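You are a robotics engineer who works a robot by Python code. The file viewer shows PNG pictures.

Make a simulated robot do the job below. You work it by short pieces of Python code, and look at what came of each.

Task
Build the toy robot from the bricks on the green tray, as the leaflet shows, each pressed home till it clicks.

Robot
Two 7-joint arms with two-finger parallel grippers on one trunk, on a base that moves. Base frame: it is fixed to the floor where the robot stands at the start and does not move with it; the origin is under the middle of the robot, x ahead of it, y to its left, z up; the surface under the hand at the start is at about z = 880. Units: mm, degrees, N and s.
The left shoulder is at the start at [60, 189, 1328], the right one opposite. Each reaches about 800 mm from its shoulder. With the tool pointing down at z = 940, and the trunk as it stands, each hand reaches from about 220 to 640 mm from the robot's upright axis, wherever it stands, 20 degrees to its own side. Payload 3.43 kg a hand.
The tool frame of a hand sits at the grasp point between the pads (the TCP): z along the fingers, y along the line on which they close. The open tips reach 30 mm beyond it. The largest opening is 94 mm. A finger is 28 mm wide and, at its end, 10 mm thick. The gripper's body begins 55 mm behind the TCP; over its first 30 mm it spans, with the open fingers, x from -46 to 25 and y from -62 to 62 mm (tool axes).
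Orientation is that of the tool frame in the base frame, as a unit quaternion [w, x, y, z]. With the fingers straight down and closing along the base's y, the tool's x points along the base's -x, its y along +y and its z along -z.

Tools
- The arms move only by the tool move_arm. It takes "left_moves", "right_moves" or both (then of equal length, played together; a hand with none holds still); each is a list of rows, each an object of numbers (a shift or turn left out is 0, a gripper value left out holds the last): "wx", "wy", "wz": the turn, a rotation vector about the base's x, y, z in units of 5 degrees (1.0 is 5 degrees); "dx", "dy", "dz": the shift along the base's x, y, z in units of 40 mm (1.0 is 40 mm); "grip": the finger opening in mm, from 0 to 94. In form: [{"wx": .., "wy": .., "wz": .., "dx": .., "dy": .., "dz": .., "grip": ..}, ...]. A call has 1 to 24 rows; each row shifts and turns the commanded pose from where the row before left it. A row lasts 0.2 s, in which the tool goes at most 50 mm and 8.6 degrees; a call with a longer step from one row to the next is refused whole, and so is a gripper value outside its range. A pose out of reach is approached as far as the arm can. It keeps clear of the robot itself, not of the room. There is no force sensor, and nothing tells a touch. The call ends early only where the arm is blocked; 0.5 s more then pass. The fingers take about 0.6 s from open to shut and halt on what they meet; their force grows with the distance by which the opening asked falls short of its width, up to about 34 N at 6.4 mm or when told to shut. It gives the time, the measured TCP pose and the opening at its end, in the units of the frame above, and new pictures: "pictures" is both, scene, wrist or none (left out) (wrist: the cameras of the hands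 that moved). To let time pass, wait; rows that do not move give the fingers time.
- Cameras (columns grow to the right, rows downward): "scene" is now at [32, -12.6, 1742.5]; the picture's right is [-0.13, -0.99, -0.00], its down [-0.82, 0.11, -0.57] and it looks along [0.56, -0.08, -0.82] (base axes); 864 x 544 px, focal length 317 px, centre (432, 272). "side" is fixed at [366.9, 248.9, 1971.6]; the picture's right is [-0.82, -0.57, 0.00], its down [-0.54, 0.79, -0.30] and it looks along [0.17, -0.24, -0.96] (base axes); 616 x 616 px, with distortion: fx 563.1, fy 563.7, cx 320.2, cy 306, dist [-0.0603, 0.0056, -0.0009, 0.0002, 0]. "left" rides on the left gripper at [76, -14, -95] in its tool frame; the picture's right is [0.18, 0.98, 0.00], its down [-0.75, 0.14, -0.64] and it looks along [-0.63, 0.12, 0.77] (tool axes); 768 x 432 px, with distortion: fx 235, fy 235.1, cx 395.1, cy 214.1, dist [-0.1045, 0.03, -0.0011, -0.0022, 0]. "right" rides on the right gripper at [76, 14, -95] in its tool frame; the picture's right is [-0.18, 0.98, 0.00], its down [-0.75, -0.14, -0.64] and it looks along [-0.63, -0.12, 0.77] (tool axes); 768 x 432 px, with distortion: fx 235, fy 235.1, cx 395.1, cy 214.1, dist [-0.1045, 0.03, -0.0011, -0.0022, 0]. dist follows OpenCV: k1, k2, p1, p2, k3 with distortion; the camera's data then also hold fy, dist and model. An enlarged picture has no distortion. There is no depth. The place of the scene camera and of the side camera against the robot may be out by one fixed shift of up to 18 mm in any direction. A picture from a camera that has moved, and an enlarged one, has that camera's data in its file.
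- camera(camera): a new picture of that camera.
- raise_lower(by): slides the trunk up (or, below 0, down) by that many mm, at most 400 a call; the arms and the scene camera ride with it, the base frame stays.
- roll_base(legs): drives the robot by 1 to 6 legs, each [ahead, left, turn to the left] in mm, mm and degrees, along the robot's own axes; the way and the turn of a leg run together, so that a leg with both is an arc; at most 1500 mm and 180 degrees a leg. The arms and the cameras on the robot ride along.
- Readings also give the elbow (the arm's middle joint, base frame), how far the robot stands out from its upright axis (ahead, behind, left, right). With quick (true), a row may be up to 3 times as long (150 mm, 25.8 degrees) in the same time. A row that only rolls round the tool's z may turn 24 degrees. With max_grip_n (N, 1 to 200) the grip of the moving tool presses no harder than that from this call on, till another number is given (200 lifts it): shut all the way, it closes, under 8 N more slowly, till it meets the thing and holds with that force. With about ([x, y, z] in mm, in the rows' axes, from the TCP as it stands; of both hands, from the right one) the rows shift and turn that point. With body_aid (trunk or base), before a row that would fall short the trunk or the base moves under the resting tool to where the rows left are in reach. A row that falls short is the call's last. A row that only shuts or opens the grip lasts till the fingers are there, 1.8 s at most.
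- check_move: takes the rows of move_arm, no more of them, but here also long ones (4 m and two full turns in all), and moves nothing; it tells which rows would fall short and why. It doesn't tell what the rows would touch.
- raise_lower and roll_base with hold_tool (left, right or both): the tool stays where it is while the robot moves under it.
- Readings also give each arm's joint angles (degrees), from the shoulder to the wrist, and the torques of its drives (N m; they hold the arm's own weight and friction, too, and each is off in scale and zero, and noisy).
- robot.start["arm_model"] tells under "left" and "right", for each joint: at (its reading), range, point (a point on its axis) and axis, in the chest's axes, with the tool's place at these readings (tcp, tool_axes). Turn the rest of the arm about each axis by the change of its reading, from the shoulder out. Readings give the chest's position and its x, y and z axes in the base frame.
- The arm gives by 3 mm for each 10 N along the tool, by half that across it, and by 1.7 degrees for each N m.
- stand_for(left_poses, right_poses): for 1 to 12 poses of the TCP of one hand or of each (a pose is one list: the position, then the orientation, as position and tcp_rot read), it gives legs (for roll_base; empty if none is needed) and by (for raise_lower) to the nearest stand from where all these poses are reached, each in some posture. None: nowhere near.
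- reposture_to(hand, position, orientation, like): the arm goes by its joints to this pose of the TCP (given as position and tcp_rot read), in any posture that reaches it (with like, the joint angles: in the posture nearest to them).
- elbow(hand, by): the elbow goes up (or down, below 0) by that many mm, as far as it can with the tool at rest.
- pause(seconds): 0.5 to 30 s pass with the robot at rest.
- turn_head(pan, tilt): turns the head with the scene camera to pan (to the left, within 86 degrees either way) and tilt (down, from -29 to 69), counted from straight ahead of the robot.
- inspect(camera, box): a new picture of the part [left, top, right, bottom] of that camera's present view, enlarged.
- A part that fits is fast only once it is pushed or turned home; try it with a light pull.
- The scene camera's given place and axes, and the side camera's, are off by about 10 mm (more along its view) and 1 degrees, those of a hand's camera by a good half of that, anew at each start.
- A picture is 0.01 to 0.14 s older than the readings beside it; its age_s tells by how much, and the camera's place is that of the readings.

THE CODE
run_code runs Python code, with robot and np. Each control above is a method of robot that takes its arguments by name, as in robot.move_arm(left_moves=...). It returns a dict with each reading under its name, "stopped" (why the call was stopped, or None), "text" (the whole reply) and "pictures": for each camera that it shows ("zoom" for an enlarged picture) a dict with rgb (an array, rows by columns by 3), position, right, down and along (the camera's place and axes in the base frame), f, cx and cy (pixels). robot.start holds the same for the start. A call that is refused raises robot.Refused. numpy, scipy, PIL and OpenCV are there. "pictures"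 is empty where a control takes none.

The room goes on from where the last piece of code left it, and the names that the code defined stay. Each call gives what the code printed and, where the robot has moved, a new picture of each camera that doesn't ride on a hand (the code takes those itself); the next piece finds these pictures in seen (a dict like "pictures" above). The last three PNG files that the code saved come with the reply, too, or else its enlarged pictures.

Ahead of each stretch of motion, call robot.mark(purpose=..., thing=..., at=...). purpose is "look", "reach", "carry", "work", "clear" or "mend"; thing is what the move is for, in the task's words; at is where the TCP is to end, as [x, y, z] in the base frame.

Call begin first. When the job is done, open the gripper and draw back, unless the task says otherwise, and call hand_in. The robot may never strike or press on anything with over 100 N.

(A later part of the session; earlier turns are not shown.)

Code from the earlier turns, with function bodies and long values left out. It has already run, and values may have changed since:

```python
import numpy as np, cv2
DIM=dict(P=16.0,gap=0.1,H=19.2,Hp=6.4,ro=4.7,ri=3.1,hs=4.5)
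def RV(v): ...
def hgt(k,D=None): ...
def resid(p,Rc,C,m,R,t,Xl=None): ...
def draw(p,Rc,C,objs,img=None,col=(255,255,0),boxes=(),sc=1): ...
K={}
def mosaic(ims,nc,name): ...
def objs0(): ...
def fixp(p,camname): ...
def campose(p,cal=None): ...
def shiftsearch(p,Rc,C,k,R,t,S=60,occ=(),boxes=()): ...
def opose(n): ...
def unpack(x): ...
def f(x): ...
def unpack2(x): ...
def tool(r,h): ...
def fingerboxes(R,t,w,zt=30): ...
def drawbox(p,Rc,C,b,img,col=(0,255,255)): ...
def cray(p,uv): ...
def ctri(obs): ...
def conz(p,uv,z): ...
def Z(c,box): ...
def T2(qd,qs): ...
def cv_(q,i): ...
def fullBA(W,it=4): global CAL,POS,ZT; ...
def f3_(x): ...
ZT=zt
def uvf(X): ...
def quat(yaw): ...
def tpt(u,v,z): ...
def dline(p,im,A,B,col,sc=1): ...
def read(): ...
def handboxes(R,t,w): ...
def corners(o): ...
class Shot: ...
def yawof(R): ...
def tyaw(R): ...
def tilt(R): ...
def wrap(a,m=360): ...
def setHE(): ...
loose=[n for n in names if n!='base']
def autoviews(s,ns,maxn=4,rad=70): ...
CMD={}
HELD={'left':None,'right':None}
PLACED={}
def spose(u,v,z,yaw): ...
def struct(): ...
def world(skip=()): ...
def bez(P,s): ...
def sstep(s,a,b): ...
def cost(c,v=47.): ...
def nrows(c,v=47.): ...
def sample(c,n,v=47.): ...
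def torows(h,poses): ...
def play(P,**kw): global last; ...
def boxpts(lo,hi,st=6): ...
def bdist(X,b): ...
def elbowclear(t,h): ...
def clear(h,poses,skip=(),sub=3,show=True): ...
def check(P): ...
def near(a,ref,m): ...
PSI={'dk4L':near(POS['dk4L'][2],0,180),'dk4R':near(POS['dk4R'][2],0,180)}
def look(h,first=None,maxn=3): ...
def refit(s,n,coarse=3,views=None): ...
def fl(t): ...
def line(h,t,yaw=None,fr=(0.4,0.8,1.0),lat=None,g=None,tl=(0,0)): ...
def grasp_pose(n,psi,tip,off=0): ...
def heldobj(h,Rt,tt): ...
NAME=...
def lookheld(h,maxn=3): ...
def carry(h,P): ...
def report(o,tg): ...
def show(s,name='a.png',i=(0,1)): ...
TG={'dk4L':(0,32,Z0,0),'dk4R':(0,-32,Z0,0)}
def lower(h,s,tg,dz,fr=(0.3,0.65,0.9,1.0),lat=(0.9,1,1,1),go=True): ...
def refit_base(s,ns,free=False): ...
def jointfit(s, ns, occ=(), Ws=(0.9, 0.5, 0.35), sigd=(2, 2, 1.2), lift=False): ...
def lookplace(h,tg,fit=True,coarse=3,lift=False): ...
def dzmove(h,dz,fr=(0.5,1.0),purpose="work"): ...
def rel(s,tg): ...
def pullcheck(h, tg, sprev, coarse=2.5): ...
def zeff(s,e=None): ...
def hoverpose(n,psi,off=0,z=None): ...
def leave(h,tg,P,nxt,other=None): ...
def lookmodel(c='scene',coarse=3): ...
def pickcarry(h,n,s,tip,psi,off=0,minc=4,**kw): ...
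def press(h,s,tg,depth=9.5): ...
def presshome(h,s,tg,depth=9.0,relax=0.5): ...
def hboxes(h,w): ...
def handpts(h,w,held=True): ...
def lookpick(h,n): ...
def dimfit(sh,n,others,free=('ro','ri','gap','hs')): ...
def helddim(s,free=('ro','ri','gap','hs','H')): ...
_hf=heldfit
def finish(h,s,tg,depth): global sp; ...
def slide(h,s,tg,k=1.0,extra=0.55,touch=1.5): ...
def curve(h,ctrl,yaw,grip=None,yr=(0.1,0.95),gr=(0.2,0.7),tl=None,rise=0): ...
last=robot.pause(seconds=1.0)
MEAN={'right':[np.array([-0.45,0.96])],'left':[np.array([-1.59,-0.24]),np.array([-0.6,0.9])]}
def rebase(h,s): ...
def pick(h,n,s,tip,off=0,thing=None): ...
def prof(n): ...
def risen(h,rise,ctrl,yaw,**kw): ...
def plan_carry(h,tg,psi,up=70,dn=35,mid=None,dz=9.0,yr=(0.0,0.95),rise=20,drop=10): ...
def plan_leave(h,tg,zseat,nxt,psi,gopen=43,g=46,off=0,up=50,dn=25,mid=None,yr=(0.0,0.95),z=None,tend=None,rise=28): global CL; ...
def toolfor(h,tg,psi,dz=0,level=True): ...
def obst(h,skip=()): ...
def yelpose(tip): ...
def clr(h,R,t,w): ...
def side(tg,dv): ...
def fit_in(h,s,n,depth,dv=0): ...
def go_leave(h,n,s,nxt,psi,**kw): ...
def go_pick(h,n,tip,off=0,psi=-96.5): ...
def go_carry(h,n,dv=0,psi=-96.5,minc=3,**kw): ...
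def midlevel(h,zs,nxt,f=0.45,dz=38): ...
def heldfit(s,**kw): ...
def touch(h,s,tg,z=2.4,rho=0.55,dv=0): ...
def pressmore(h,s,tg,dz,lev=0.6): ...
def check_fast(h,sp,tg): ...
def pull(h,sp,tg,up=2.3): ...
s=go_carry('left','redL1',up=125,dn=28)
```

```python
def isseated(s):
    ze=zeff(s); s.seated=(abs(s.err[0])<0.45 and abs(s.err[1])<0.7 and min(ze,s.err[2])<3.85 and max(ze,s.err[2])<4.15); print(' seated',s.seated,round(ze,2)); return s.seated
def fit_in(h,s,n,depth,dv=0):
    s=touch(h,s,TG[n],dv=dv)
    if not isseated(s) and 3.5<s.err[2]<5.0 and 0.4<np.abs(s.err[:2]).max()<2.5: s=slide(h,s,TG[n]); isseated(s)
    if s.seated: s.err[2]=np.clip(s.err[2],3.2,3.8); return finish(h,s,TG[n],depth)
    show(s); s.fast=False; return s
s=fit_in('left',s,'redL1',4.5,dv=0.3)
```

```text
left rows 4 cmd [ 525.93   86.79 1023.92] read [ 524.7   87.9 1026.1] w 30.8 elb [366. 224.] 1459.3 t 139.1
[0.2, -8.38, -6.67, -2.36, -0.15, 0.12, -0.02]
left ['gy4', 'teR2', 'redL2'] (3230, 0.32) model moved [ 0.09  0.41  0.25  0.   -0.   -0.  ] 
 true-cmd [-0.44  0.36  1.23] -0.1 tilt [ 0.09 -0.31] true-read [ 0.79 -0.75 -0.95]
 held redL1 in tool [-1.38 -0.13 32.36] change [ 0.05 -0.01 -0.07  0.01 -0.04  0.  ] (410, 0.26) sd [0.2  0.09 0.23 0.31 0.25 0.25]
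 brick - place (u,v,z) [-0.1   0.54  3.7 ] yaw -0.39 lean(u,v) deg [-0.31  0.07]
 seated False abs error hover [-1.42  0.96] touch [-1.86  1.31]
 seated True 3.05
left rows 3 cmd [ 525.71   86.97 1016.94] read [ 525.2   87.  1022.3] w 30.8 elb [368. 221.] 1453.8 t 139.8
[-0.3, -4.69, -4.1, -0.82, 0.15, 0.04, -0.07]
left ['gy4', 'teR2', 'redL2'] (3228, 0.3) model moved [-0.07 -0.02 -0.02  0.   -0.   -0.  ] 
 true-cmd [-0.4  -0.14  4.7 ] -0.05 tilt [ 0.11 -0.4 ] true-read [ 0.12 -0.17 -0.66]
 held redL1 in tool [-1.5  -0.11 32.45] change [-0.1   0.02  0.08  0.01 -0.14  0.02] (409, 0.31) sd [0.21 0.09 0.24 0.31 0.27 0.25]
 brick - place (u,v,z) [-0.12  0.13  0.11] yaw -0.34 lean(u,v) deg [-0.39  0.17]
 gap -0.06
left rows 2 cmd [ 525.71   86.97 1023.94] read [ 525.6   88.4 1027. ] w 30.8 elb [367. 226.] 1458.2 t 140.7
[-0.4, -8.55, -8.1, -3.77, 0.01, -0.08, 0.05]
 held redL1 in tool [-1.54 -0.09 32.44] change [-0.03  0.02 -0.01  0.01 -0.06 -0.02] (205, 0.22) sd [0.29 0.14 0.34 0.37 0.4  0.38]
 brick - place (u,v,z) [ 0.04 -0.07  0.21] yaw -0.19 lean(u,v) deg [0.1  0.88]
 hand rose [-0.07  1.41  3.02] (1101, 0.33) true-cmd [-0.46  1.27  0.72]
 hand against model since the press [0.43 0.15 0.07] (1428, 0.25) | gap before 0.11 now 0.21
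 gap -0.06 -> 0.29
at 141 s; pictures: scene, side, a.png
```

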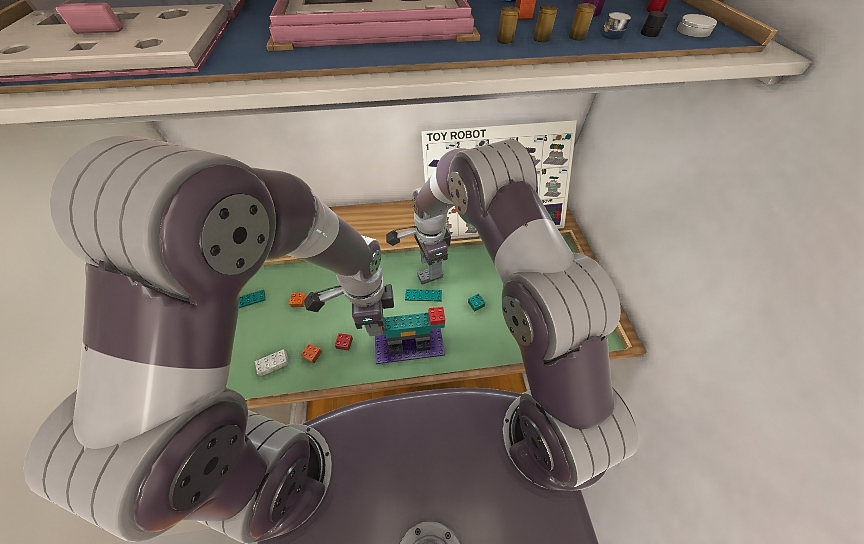

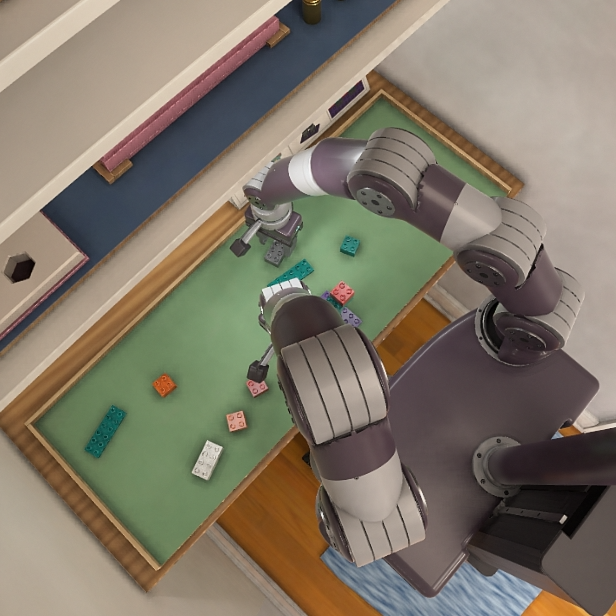

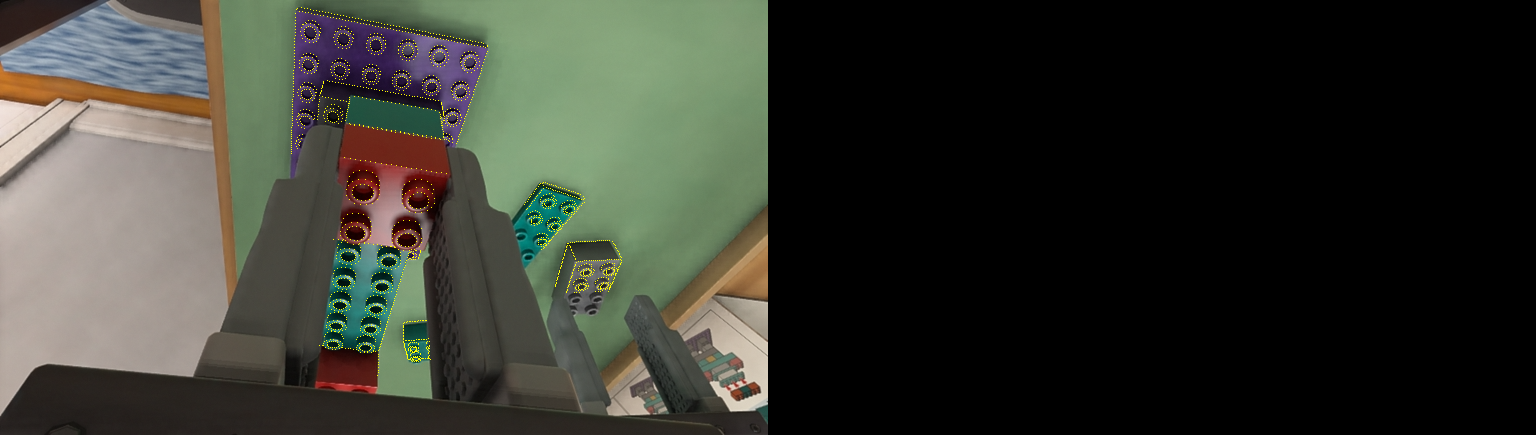

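```python
s.zs-=1.2
go_leave('left','redL1',s,'wh',-79,up=42,dn=30,rise=30,mid=midlevel('left',s.zs,'wh',0.5,15))
sC=lookmodel()
s=go_pick('right','gy4',4.5)
s=go_carry('right','gy4',up=110,dn=25,drop=18,mid=[[570,-10,1068]])
```

```text
left 11 rows; clearance [('redL1', (5.3, 0)), ('te10', (5.4, 0)), ('wh', (14.7, 10)), ('teL', (19.8, 0)), ('rimN', (36.8, 10))] elbow 91
left rows 2 cmd [ 525.71   86.97 1020.44] read [ 525.2   87.1 1023.7] w 42.6 elb [365. 227.] 1455.5 t 141.4
left rows 11 cmd [543.88 336.42 952.79] read [543.4 337.4 955.5] w 46.0 elb [406. 365.] 1414.5 t 144.5
scene ['tpM', 'or2', 'teR2', 'redL2'] (9035, 0.26) model moved [ 0.03  2.04 -0.18  0.   -0.    0.  ]
right ['gy4', 'teR2', 'tpM'] (1972, 0.28) e [-0.03 -0.1   0.05 -0.89 -0.05  0.04] 
  true-cmd [ 0.49 -0.09 -0.15] -0.02 tilt [0.07 0.04] | true-read [-1.5  -0.58 -1.46] -0.07 tiltread [0.16 0.01]
  gy4 shift [ 0.01  0.01 -0.03] (796, 0.19)
right 3 rows; clearance [('gy4', (6.9, 1)), ('tpM', (9.8, 2)), ('rimF', (53.4, 2)), ('leaflet', (71.6, 0)), ('teR2', (83.9, 2))] elbow 34
right rows 5 cmd [683.62 -73.78 921.29] read [682.4 -72.3 922.4] w 30.9 elb [509. -28.] 1332.0 t 146.2
right ['tpM'] (968, 0.33) true-cmd [-0.72  0.47 -0.03] -0.04 tilt [0.07 0.19]
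 held gy4 in tool [-0.84  0.02 34.  ] change [-0.8  -0.01 -0.5  -0.11 -0.11 -0.03] (702, 0.19) sd [0.14 0.07 0.18 0.27 0.19 0.12]
 brick at [682.91 -74.1  887.25] 97.12069311791633 tilt [-0.06  0.05]
right 12 rows; clearance [('te10', (5.1, 11)), ('redR', (15.6, 7)), ('redL1', (15.8, 11)), ('tpM', (16.2, 0)), ('yel', (24.3, 11))] elbow 34
right rows 12 cmd [ 517.1    24.83 1032.08] read [ 516.1   25.  1032. ] w 30.9 elb [371.  -6.] 1449.8 t 148.9
right ['tpM'] (3928, 0.27) model moved [-0.05 -0.03  0.04  0.   -0.   -0.  ] 
 true-cmd [-1.07  0.25 -0.34] -0.01 tilt [-0.21 -0.12] true-read [-0.07  0.09 -0.25]
 held gy4 in tool [-0.71  0.03 33.84] change [ 0.13  0.01 -0.16 -0.02  0.02  0.  ] (813, 0.22) sd [0.15 0.08 0.19 0.29 0.2  0.13]
 brick - place (u,v,z) [-1.21  0.3   8.83] yaw -0.05 lean(u,v) deg [-0.29  0.32]
at 149 s; pictures: scene, side, a.png
```

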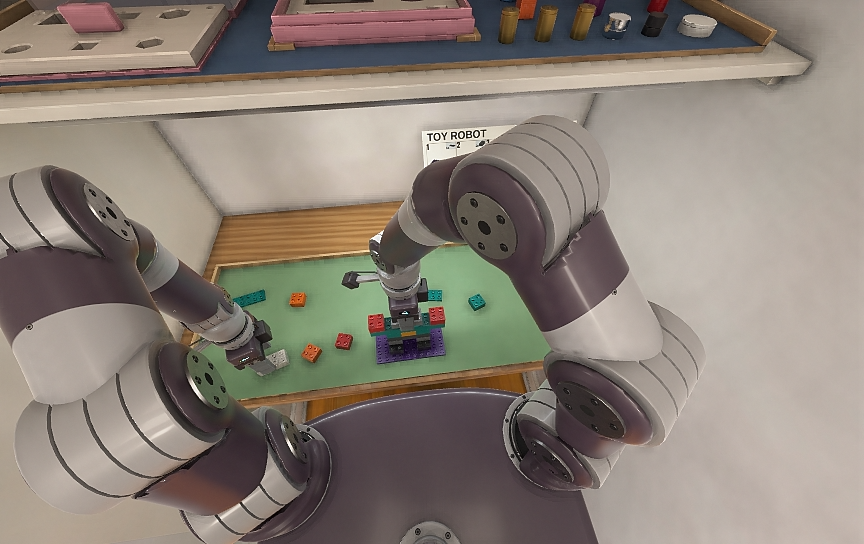

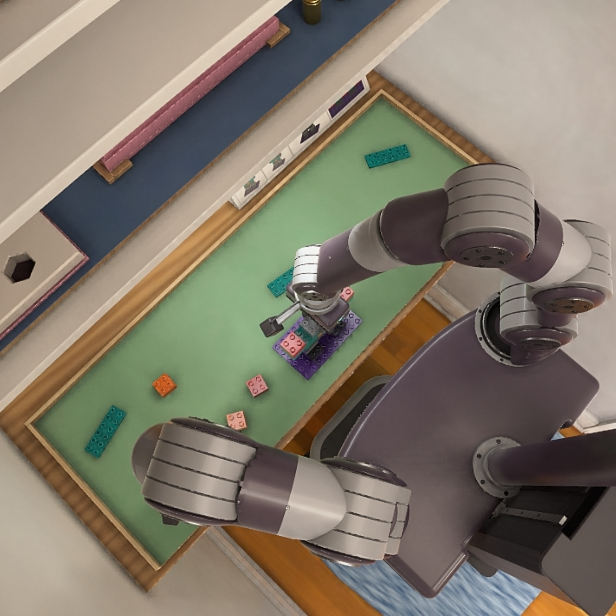

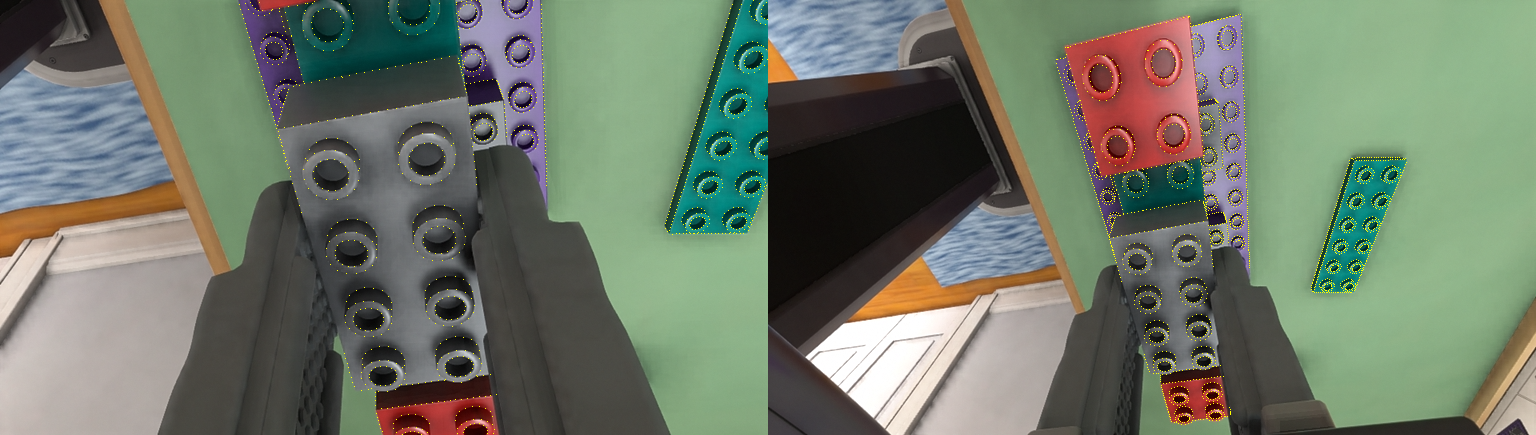

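```python
MEAN['right']=MEAN['right'][-4:]; MEAN['left']=MEAN['left'][-3:]
s=fit_in('right',s,'gy4',9.0)
```

```text
right rows 4 cmd [ 516.76   24.85 1025.32] read [ 516.7   26.2 1028.2] w 30.9 elb [372.  -4.] 1450.2 t 149.9
[-0.5, -7.86, -6.85, -3.45, 0.0, -0.08, 0.06]
right ['tpM'] (3627, 0.28) model moved [ 0.14  0.12 -0.03  0.   -0.   -0.  ] 
 true-cmd [ 0.55 -0.17  1.16] -0.04 tilt [-0.14 -0.18] true-read [ 0.6  -1.52 -1.73]
 held gy4 in tool [-0.69  0.03 33.82] change [ 0.02  0.   -0.02  0.01  0.03  0.  ] (813, 0.19) sd [0.15 0.07 0.19 0.28 0.2  0.12]
 brick - place (u,v,z) [ 0.02 -0.01  3.57] yaw -0.02 lean(u,v) deg [-0.32  0.22]
 seated True abs error hover [-2.4   0.84] touch [-1.86  0.67]
 seated True 3.58
right rows 3 cmd [ 517.03   24.76 1013.9 ] read [ 518.9   24.7 1024.6] w 30.9 elb [374.  -7.] 1444.0 t 150.8
[-0.7, -3.0, -2.58, -0.98, 0.22, -0.69, 0.0]
right ['tpM'] (3548, 0.27) model moved [-0.01  0.06 -0.    0.   -0.    0.  ] 
 true-cmd [ 0.3  -0.09  9.08] -0.02 tilt [ 0.06 -0.12] true-read [-1.57 -0.03 -1.62]
 held gy4 in tool [-0.77  0.02 33.86] change [-0.07 -0.01  0.04  0.03 -0.06 -0.01] (812, 0.22) sd [0.15 0.08 0.19 0.28 0.2  0.12]
 brick - place (u,v,z) [ 0.   -0.04  0.04] yaw 0.01 lean(u,v) deg [-0.21  0.09]
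 gap 0.1
right rows 2 cmd [ 517.03   24.76 1025.28] read [ 518.8   25.3 1025.3] w 30.9 elb [372.  -6.] 1444.5 t 151.4
[-0.87, -9.56, -7.84, -3.82, -0.01, 0.04, 0.05]
 held gy4 in tool [-0.82  0.03 33.89] change [-0.04  0.01  0.03  0.02 -0.05 -0.01] (410, 0.23) sd [0.23 0.12 0.31 0.36 0.33 0.24]
 brick - place (u,v,z) [ 0.   -0.13 -0.03] yaw 0.01 lean(u,v) deg [-0.08  0.09]
 hand rose [ 1.67 -0.16  2.01] (1367, 0.21) true-cmd [ 1.97 -0.25 -0.29]
 hand against model since the press [ 0.05 -0.08 -0.04] (1263, 0.37) | gap before 0.04 now -0.03
 gap 0.1 -> 0.15
at 151 s; pictures: scene, side, a.png
```

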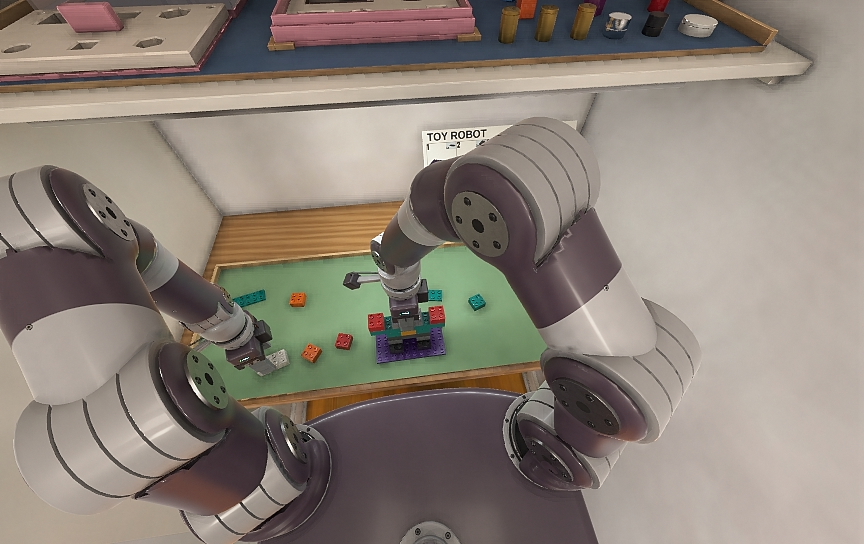

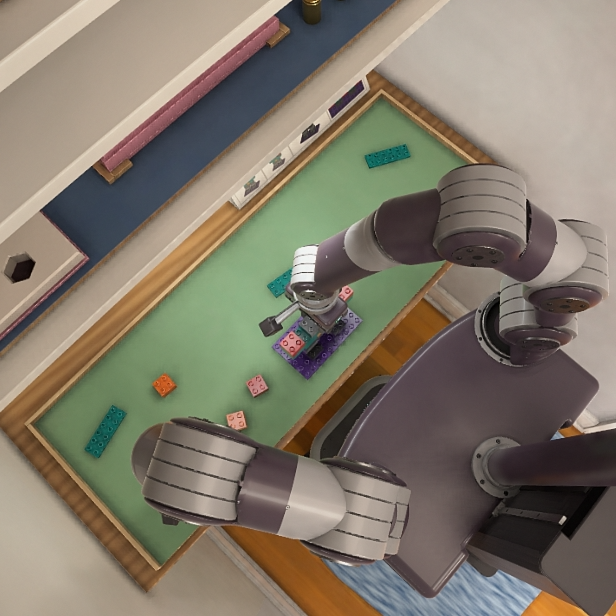

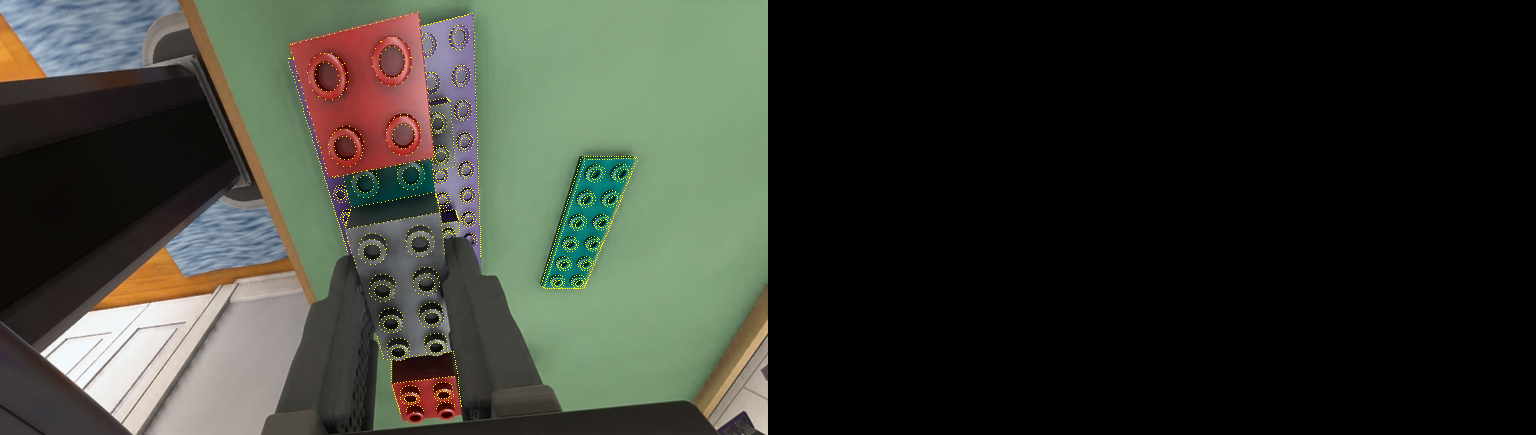

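```python
ZHP=ZT+30+20
t0=CMD['right'][1]
go_leave('right','gy4',s,'tpM',-107,up=45,dn=70,rise=30,z=ZHP,mid=[[610,-15,s.zs+55]])
sC=lookmodel()
def descend_plate(h,n,tip=1.3):
    s=lookpick(h,n); show(s,i=(0,)); assert s.ok
    rebase(h,s); t,y=grasp_pose(n,tyaw(CMD[h][0]),tip,0)
    P=line(h,t,y,fr=(0.35,0.75,0.95,1.0),lat=(0.8,1,1,1),tl=tilt(CMD[h][0])*0.5); c,_=clear(h,P); assert c>1
    robot.mark(purpose="reach",thing=NAME[n],at=fl(t)); play({h:P})
    s=lookpick(h,n); s.tip=s.tool()[1][2]-30-ZT; print(' tips above the tray',round(s.tip,2)); show(s,i=(0,)); return s
s=descend_plate('right','tpM')
```

```text
right 10 rows; clearance [('gy4', (5.1, 0)), ('te10', (5.5, 0)), ('tpM', (12.1, 9)), ('yel', (21.9, 0)), ('teL', (21.9, 0))] elbow 43
right rows 2 cmd [ 517.03   24.76 1022.98] read [ 518.4   24.5 1024.6] w 42.9 elb [374.  -6.] 1446.2 t 152.3
right rows 10 cmd [629.39 -40.55 936.79] read [629.7 -38.6 939.7] w 46.8 elb [476.  -8.] 1365.4 t 154.7
scene ['or2', 'teR2', 'redL2'] (7236, 0.28) model moved [ 0.58 -0.32 -0.02  0.   -0.    0.  ]
right ['tpM', 'base'] (2768, 0.23) e [-0.   -0.02 -0.05 -0.77  0.27  1.14] 
  true-cmd [0.52 1.68 0.47] -0.38 tilt [0.31 0.05] | true-read [ 0.21 -0.27 -2.44] -0.15 tiltread [0.28 0.2 ]
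  tpM shift [ 0.03 -0.01 -0.06] (1117, 0.2)
right 4 rows; clearance [('tpM', (7.0, 3)), ('base', (31.2, 3)), ('dk4R', (45.8, 1)), ('te10', (47.4, 1)), ('redR', (47.5, 3))] elbow 41
right rows 4 cmd [629.41 -40.56 918.09] read [629.7 -40.7 919.2] w 46.8 elb [484.  -6.] 1352.1 t 155.6
right ['tpM', 'base'] (2923, 0.25) e [ 0.05 -0.    0.11 -0.12  1.53  0.57] 
  true-cmd [-0.18 -0.77 -0.2 ] 0.18 tilt [0.25 0.11] | true-read [-0.47 -0.63 -1.31] -0.12 tiltread [0.37 0.27]
  tpM shift [ 0.02 -0.01 -0.  ] (1224, 0.21)
 tips above the tray 1.1
at 156 s; pictures: scene, side, a.png
```

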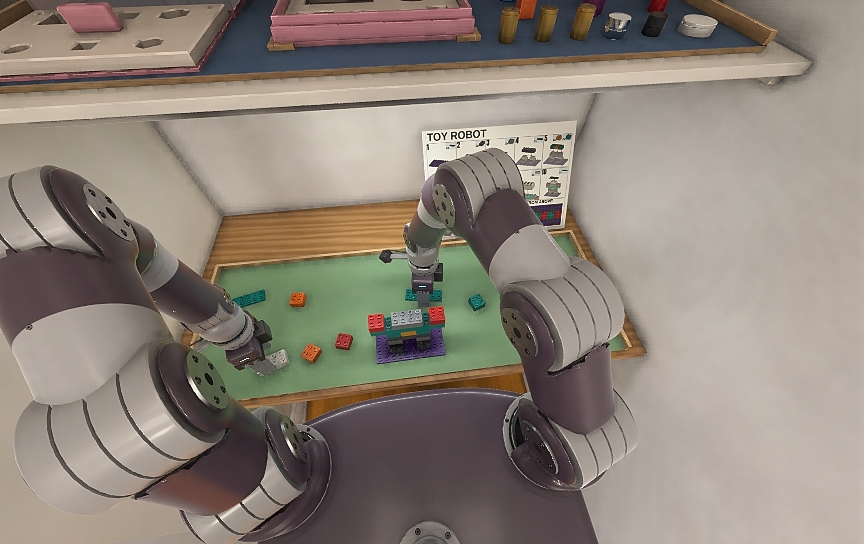

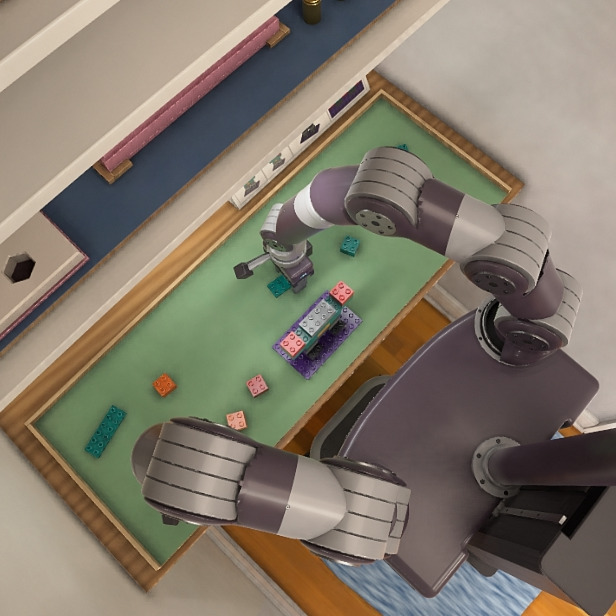

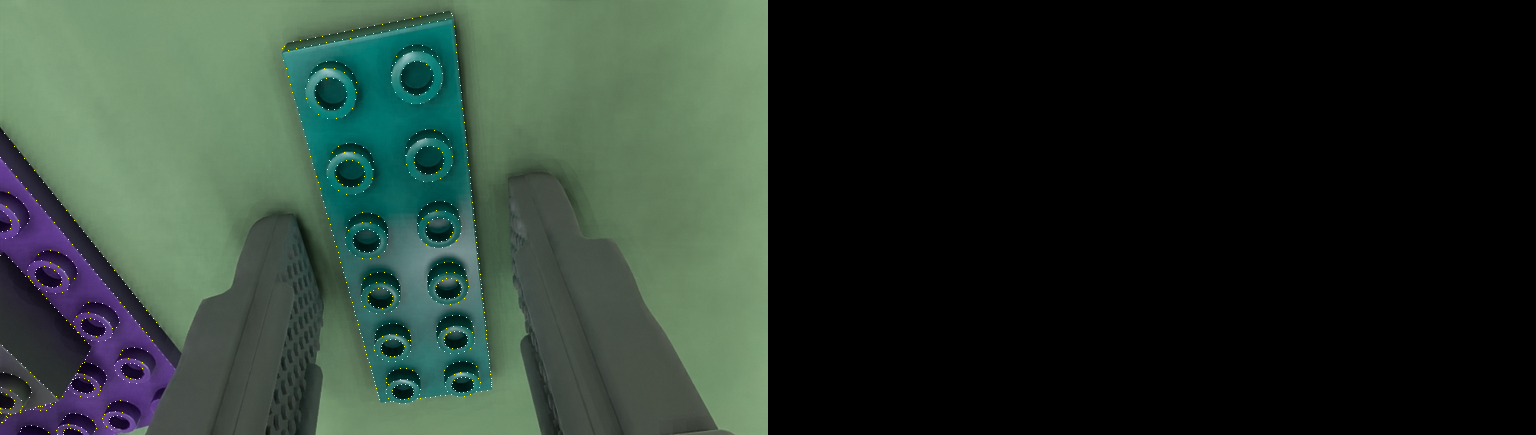

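```python
def close_plate(h,n,s,psi=-96.5):
    rebase(h,s); R,t=CMD[h]; play({h:[(R,t,0.)]}); assert 28<last[h+'_width']<33
    loose.remove(n); k,Rb,tb=opose(n); HELD[h]=(n,R.T@Rb,R.T@(tb-t))
    s,o=lookheld(h); s.o=o; PSI[n+'p']=psi; show(s,i=(0,)); return s
s=close_plate('right','tpM',s)
s=go_carry('right','tpM',rise=70,up=150,dn=22)
```

```text
right rows 1 cmd [629.23 -41.33 917.89] read [629.5 -40.8 919.7] w 30.8 elb [482.  -9.] 1350.3 t 156.2
right ['base'] (1834, 0.27) true-cmd [-0.15 -0.23  0.54] -0.03 tilt [0.2  0.12]
 held tpM in tool [ 0.68  0.03 31.09] change [ 0.01 -0.04 -0.01 -0.11  0.11 -0.27] (1156, 0.23) sd [0.13 0.05 0.2  0.3  0.2  0.08]
 brick at [629.24 -40.81 887.35] -107.1518159508872 tilt [ 0.02 -0.13]
right 12 rows; clearance [('redL1', (5.0, 11)), ('gy4', (5.1, 11)), ('redR', (5.4, 11)), ('te10', (24.2, 11)), ('base', (38.7, 0))] elbow 41
right rows 12 cmd [ 517.15   24.46 1048.36] read [ 518.5   23.8 1049.4] w 30.8 elb [362. -13.] 1456.7 t 158.9
right [] (1973, 0.39) model moved [-0.01  0.04 -0.02  0.   -0.   -0.  ] 
 true-cmd [ 0.98 -0.56  0.07] -0.03 tilt [-0.13 -0.17] true-read [-0.37  0.11 -0.97]
 held tpM in tool [ 0.72  0.03 30.98] change [ 0.04  0.   -0.1  -0.1  -0.07  0.01] (1170, 0.23) sd [0.12 0.05 0.2  0.3  0.2  0.08]
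 brick - place (u,v,z) [0.34 0.9  9.17] yaw -0.02 lean(u,v) deg [-0.57  0.27]
at 159 s; pictures: scene, side, a.png
```

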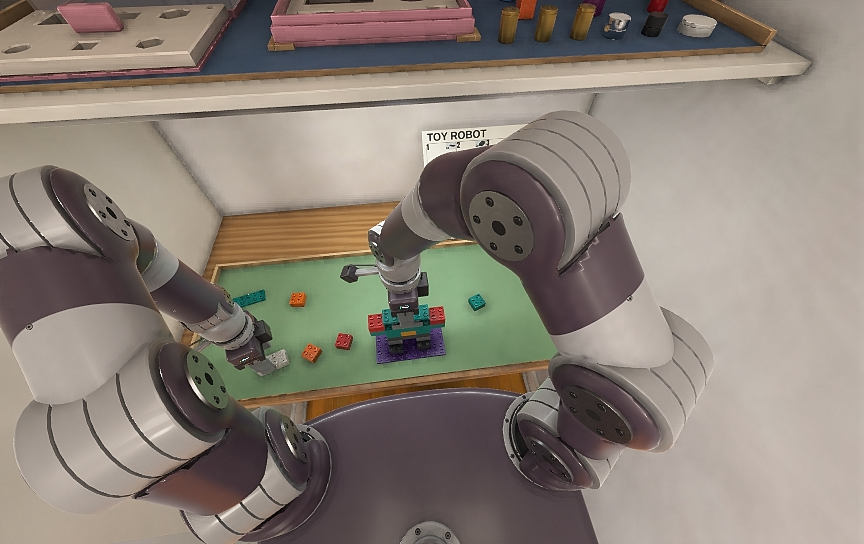

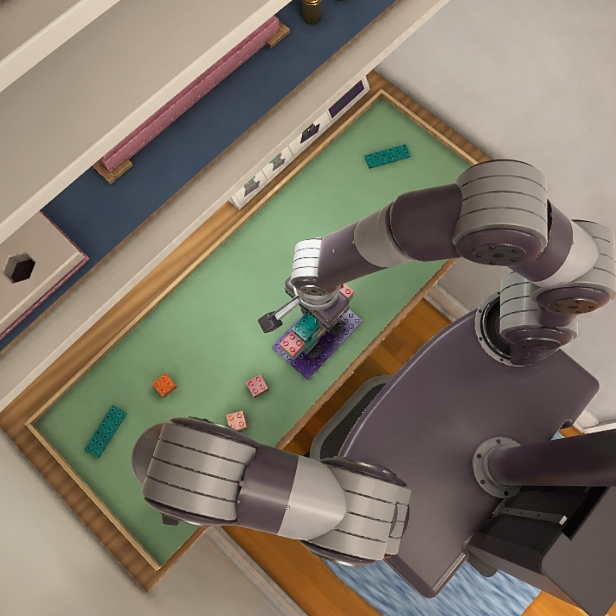

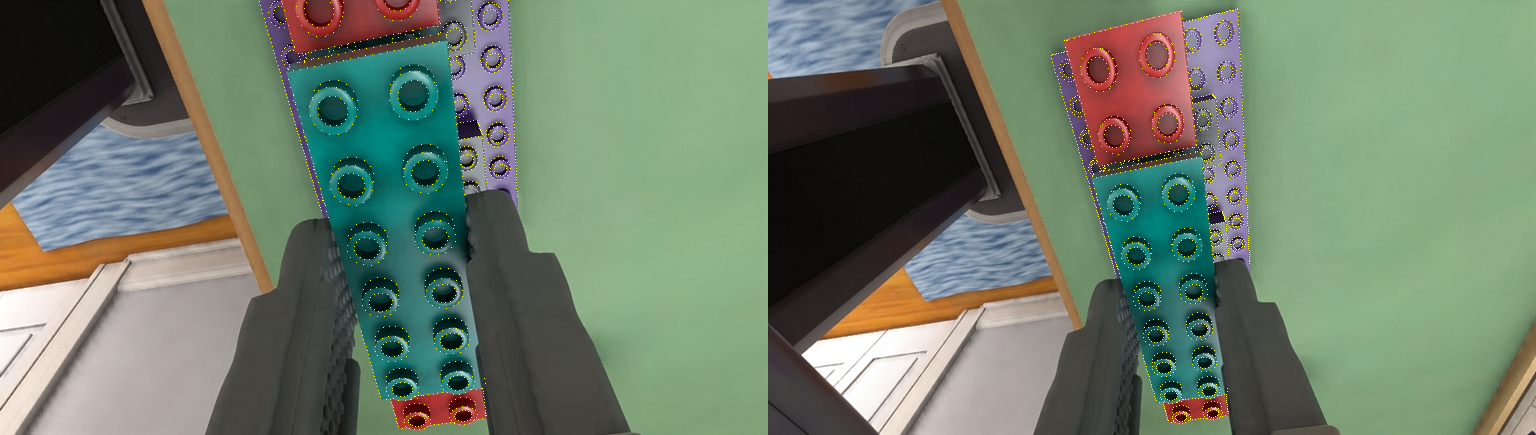

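```python
def partoff(s,n,sig=(1,1,.3,.3,.3,.5)):
    S=dict(zip(['base']+list(PLACED),struct())); Ax=spose(0,0,0,0)[0]
    occ=[S[m] for m in S if m!=n]+([s.o] if getattr(s,'o',None) is not None else [])
    try:
        o,x=s.fitobj(S[n],occ=occ,coarse=0,Ws=(0.7,0.4),sig=sig,axes=Ax); print(' ',n,x,s.qo,'sd',s.sdo[:3]); return x
    except Exception as e: print(n,'not seen')
for n in('redL1','redR','base'): partoff(s,n)
```

```text
redL1 [-0.03  0.04  0.05 -0.02  0.02 -0.13] (287, 0.5) sd [0.1  0.09 0.27]
  redR [-0.01 -0.1  -0.03  0.03 -0.02  0.01] (217, 0.35) sd [0.16 0.37 0.28]
  base [-0.01 -0.05 -0.13  0.04 -0.03 -0.  ] (1102, 0.36) sd [0.07 0.1  0.22]
at 159 s; pictures: none, as the robot has not moved
```

```python
for n in('tpM','tpR','tpL'): TG[n]=(TG[n][0],TG[n][1],TG[n][2]+0.11,TG[n][3])
s.err=report(s.o,TG['tpM'])
s=fit_in('right',s,'tpM',9.0)
```

```text
brick - place (u,v,z) [0.34 0.9  9.06] yaw -0.02 lean(u,v) deg [-0.57  0.27]
right rows 4 cmd [ 517.95   23.4  1041.77] read [ 517.8   22.1 1043.2] w 30.8 elb [363. -11.] 1454.4 t 159.9
[-0.74, -8.1, -6.53, -3.1, 0.07, -0.07, 0.09]
right [] (1972, 0.37) model moved [ 0.06  0.02 -0.05  0.   -0.    0.  ] 
 true-cmd [-0.18 -0.44  0.92] -0.04 tilt [-0.11 -0.18] true-read [-0.04  0.86 -0.51]
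 held tpM in tool [ 0.72  0.04 31.  ] change [ 0.01  0.01  0.02 -0.06 -0.01 -0.02] (1172, 0.24) sd [0.12 0.05 0.2  0.3  0.2  0.08]
 brick - place (u,v,z) [ 0.07 -0.11  3.3 ] yaw 0.02 lean(u,v) deg [-0.64  0.26]
 seated True abs error hover [-1.08  1.19] touch [-1.27  0.75]
 seated True 3.45
right rows 3 cmd [ 517.86   23.18 1030.39] read [ 518.    22.6 1041.5] w 30.8 elb [365. -12.] 1452.8 t 160.8
[-0.84, -1.32, -1.57, -0.34, 0.32, -0.47, 0.03]
right [] (2004, 0.39) model moved [-0.01 -0.03  0.03  0.    0.    0.  ] 
 true-cmd [-0.03 -0.41  8.87] 0.01 tilt [ 0.11 -0.08] true-read [-0.18  0.17 -2.24]
 held tpM in tool [ 0.68  0.04 31.02] change [-0.04 -0.01  0.02 -0.02 -0.05  0.01] (1171, 0.23) sd [0.12 0.05 0.2  0.3  0.2  0.08]
 brick - place (u,v,z) [ 0.08 -0.19 -0.14] yaw 0.04 lean(u,v) deg [-0.54  0.1 ]
 gap 0.12
right rows 2 cmd [ 517.86   23.18 1041.56] read [ 518.2   23.1 1043. ] w 30.8 elb [365. -12.] 1452.7 t 161.7
[-0.34, -9.57, -7.77, -3.97, 0.05, -0.03, 0.04]
 held tpM in tool [ 0.65  0.07 31.09] change [-0.03  0.04  0.07 -0.02 -0.04  0.  ] (587, 0.22) sd [0.17 0.09 0.28 0.36 0.29 0.15]
 brick - place (u,v,z) [ 0.06 -0.26 -0.21] yaw 0.03 lean(u,v) deg [-0.55  0.14]
 hand against model since the press [-0.06 -0.03 -0.  ] (1294, 0.43) | gap before -0.14 now -0.21
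 gap 0.12 -> 0.17
at 162 s; pictures: scene, side, a.png
```

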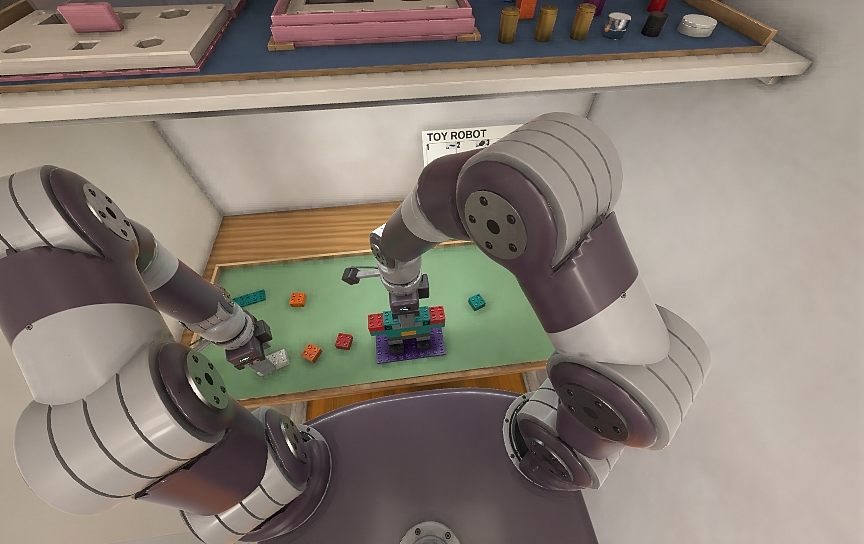

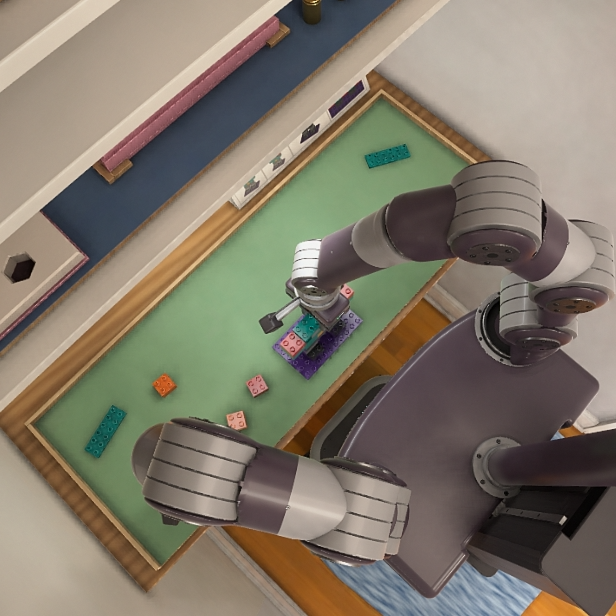

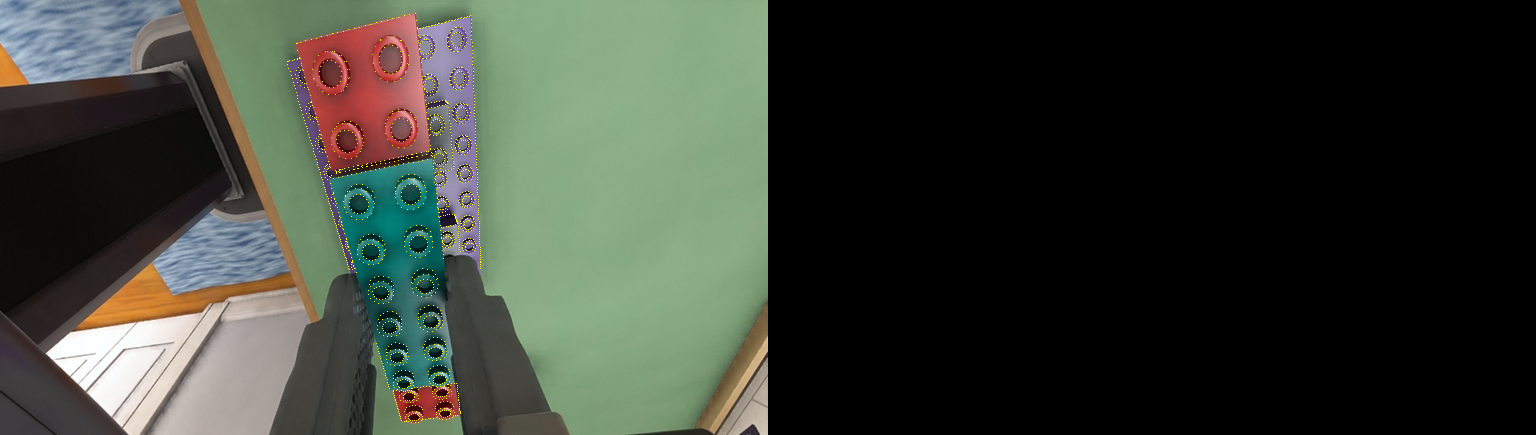

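```python
s.zs-=0.8
go_leave('right','tpM',s,'tpR',-127,up=32,dn=35,rise=20,z=ZHP,mid=midlevel('right',s.zs,'tpR',0.4,25))
sC=lookmodel(); sC.o=None
for n in('redL1','redR','tpM'): partoff(sC,n)
s=go_pick('left','wh',4.5)
s=go_carry('left','wh',up=140,dn=25,rise=24)
```

```text
right 14 rows; clearance [('gy4', (5.4, 0)), ('tpM', (5.4, 0)), ('redR', (11.9, 4)), ('tpR', (12.1, 13)), ('te10', (18.6, 0))] elbow 40
right rows 2 cmd [ 517.86   23.18 1038.46] read [ 517.3   23.1 1038.7] w 42.5 elb [363. -10.] 1452.3 t 162.3
right rows 14 cmd [ 622.56 -391.5   936.79] read [ 622.2 -392.8  936.2] w 46.7 elb [ 492. -215.] 1328.5 t 165.6
scene ['or2', 'teR2', 'redL2'] (7506, 0.28) model moved [-0.73  0.    0.03  0.   -0.    0.  ]
  redL1 [ 0.08  0.17  0.01 -0.07  0.03  0.11] (539, 0.24) sd [0.18 0.09 0.29]
  redR [-0.01 -0.07  0.01  0.02  0.07 -0.04] (541, 0.27) sd [0.18 0.09 0.29]
  tpM [-0.   -0.01 -0.01  0.02 -0.    0.02] (1247, 0.18) sd [0.16 0.05 0.28]
left ['wh', 'or2', 'tpL'] (1361, 0.34) e [ 0.04  0.02  0.04 -3.28 -0.34  1.03] 
  true-cmd [-1.19  0.26  0.89] 0.11 tilt [ 0.14 -0.18] | true-read [ 0.79 -0.52 -0.51] -0.09 tiltread [ 0.19 -0.31]
  wh shift [ 0.03 -0.    0.04] (497, 0.25)
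left 3 rows; clearance [('wh', (6.9, 1)), ('rimN', (25.5, 2)), ('or2', (49.0, 2)), ('or1', (105.5, 2)), ('redL2', (113.6, 2))] elbow 67
left rows 5 cmd [543.91 336.42 921.29] read [543.1 336.  921.3] w 30.7 elb [425. 376.] 1392.3 t 168.0
left ['or1', 'tpL'] (833, 0.45) true-cmd [0.27 0.3  0.22] -0.02 tilt [ 0.15 -0.02]
 held wh in tool [ 0.38 -0.19 33.56] change [ 0.43 -0.18 -0.94 -0.35 -0.14  0.11] (397, 0.33) sd [0.17 0.08 0.2  0.28 0.2  0.13]
 brick at [543.94 337.14 887.95] 101.23257998195683 tilt [ 0.01 -0.31]
left 14 rows; clearance [('tpM', (5.0, 13)), ('gy4', (11.4, 13)), ('redL1', (19.1, 13)), ('redR', (20.3, 13)), ('te10', (30.6, 13))] elbow 72
left rows 14 cmd [ 516.41   24.12 1057.24] read [ 517.1   23.4 1058.5] w 30.7 elb [356. 203.] 1463.3 t 171.2
left [] (2108, 0.27) model moved [ 0.07  0.02 -0.02  0.   -0.    0.  ] 
 true-cmd [ 0.27 -0.6  -0.5 ] 0.21 tilt [-0.07 -0.05] true-read [-0.42  0.12 -1.76]
 held wh in tool [ 0.34 -0.1  33.55] change [-0.04  0.07 -0.01 -0.14 -0.02 -0.11] (817, 0.2) sd [0.16 0.07 0.18 0.27 0.19 0.12]
 brick - place (u,v,z) [-0.63  0.02  8.51] yaw 0.34 lean(u,v) deg [-0.44  0.27]
at 171 s; pictures: scene, side, a.png
```

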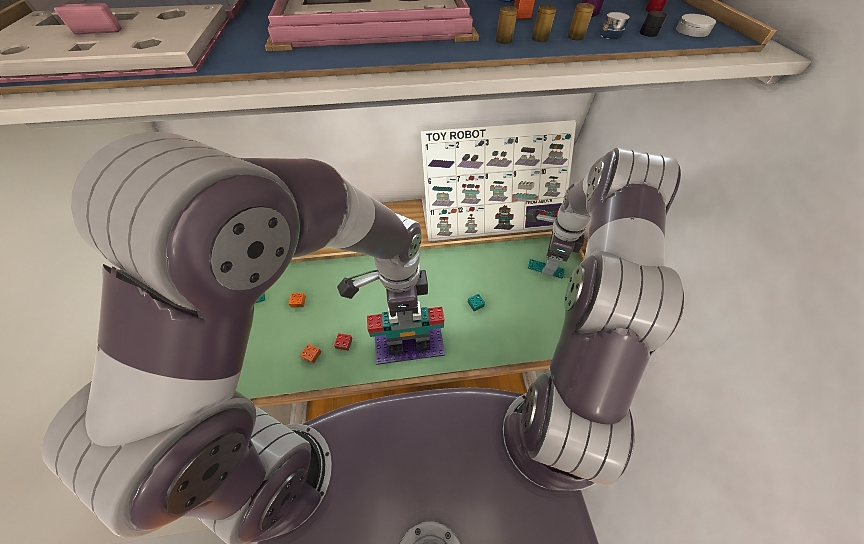

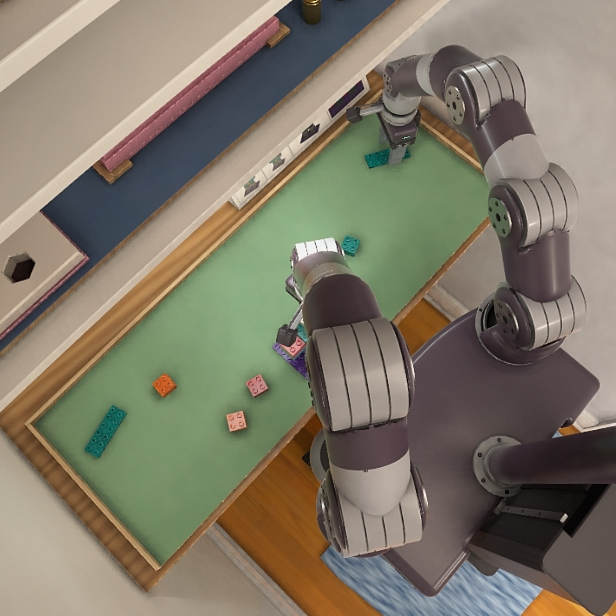

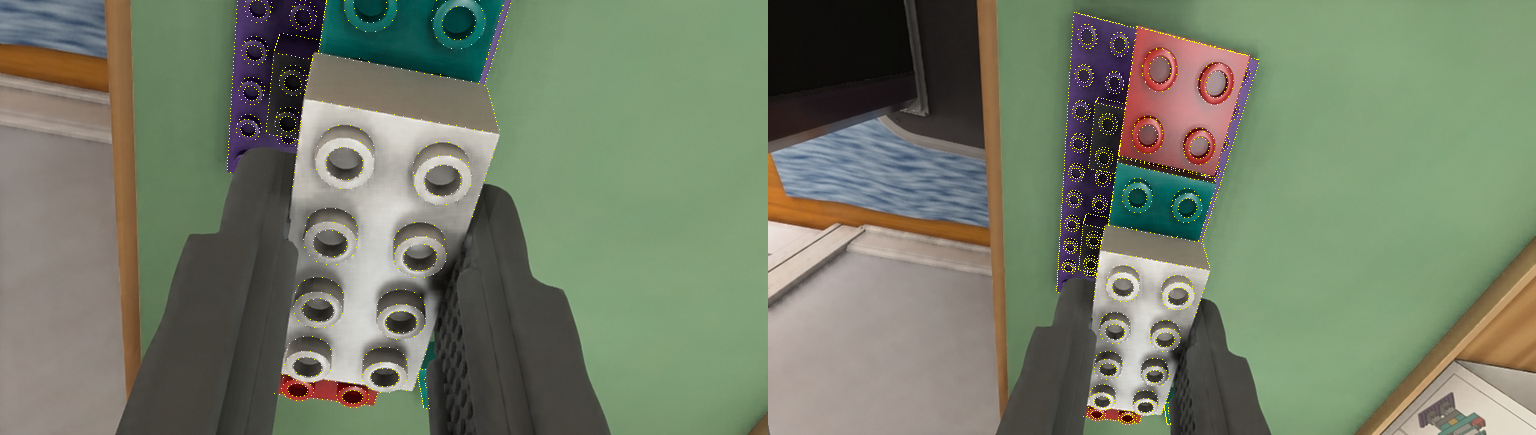

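```python
def heldfit(s,**kw):
    h=s.c; n,Rr,tr=HELD[h]; b=np.degrees(np.arcsin(Rr[1,2])); dR=RV([-b,0,0]); top=tr+Rr@[0,0,hgt(K[n])]
    assert abs((dR@Rr)[1,2])<1e-3
    HELD[h]=(n,dR@Rr,top+dR@(tr-top)); sg=list(kw.get('sig',(2,1,1.0,.4,.7,1.0))); sg[3]=0.12; kw['sig']=sg
    DIM['ext']=0.35; kw.setdefault('occ',struct()[1:])
    try: return _hf(s,**kw)
    finally: DIM['ext']=0
s.o=heldfit(s,sig=(1,.5,1,.4,.7,.7),coarse=0); s.err=report(s.o,TG['wh'])
s=fit_in('left',s,'wh',9.0)
```

```text
held wh in tool [ 0.34 -0.22 33.55] change [ 0.   -0.01 -0.01 -0.04 -0.01  0.06] (816, 0.24) sd [0.17 0.06 0.19 0.11 0.19 0.12]
 brick - place (u,v,z) [-0.75  0.02  8.52] yaw 0.28 lean(u,v) deg [-0.1   0.28]
left rows 4 cmd [ 517.14   23.43 1050.62] read [ 517.5   23.  1054.1] w 30.7 elb [358. 203.] 1464.8 t 172.2
[-0.25, -8.18, -7.37, -3.79, 0.09, -0.25, 0.01]
left [] (2016, 0.27) model moved [ 0.06  0.01 -0.06  0.    0.    0.  ] 
 true-cmd [ 0.19 -0.14  1.18] -0.16 tilt [ 0.13 -0.02] true-read [-0.18  0.29 -2.3 ]
 held wh in tool [ 0.34 -0.21 33.53] change [-0.    0.01 -0.01 -0.04  0.    0.  ] (817, 0.25) sd [0.16 0.05 0.18 0.11 0.19 0.12]
 brick - place (u,v,z) [-0.16 -0.02  3.59] yaw -0.04 lean(u,v) deg [-0.05  0.09]
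 seated True abs error hover [-2.34  0.62] touch [-2.15  0.48]
 seated True 3.59
left rows 3 cmd [ 517.23   23.36 1039.21] read [ 518.    22.7 1048.9] w 30.7 elb [360. 203.] 1457.3 t 173.1
[-0.8, -1.68, -2.0, -1.07, 0.05, -1.02, 0.07]
left [] (1990, 0.27) model moved [ 0.08 -0.01 -0.06  0.   -0.    0.  ] 
 true-cmd [ 0.16 -0.1   9.1 ] -0.2 tilt [ 0.09 -0.15] true-read [-0.61  0.56 -0.59]
 held wh in tool [ 0.39 -0.22 33.47] change [ 0.04 -0.   -0.06 -0.03  0.1  -0.01] (815, 0.25) sd [0.16 0.05 0.18 0.11 0.19 0.12]
 brick - place (u,v,z) [-0.11 -0.    0.16] yaw -0.01 lean(u,v) deg [-0.17  0.01]
 gap 0.14
left rows 2 cmd [ 517.23   23.36 1050.61] read [ 517.6   23.2 1052.7] w 30.7 elb [357. 203.] 1457.5 t 174.0
[-0.44, -9.76, -8.59, -4.26, -0.07, -0.06, 0.06]
 held wh in tool [ 0.44 -0.23 33.45] change [ 0.05  0.   -0.02 -0.01 -0.   -0.01] (410, 0.24) sd [0.23 0.1  0.28 0.12 0.3  0.22]
 brick - place (u,v,z) [-0.15  0.02  0.26] yaw 0.01 lean(u,v) deg [-0.17 -0.03]
 hand against model since the press [-0.06 -0.04  0.08] (1466, 0.29) | gap before 0.16 now 0.26
 gap 0.14 -> 0.21
at 174 s; pictures: scene, side, a.png
```

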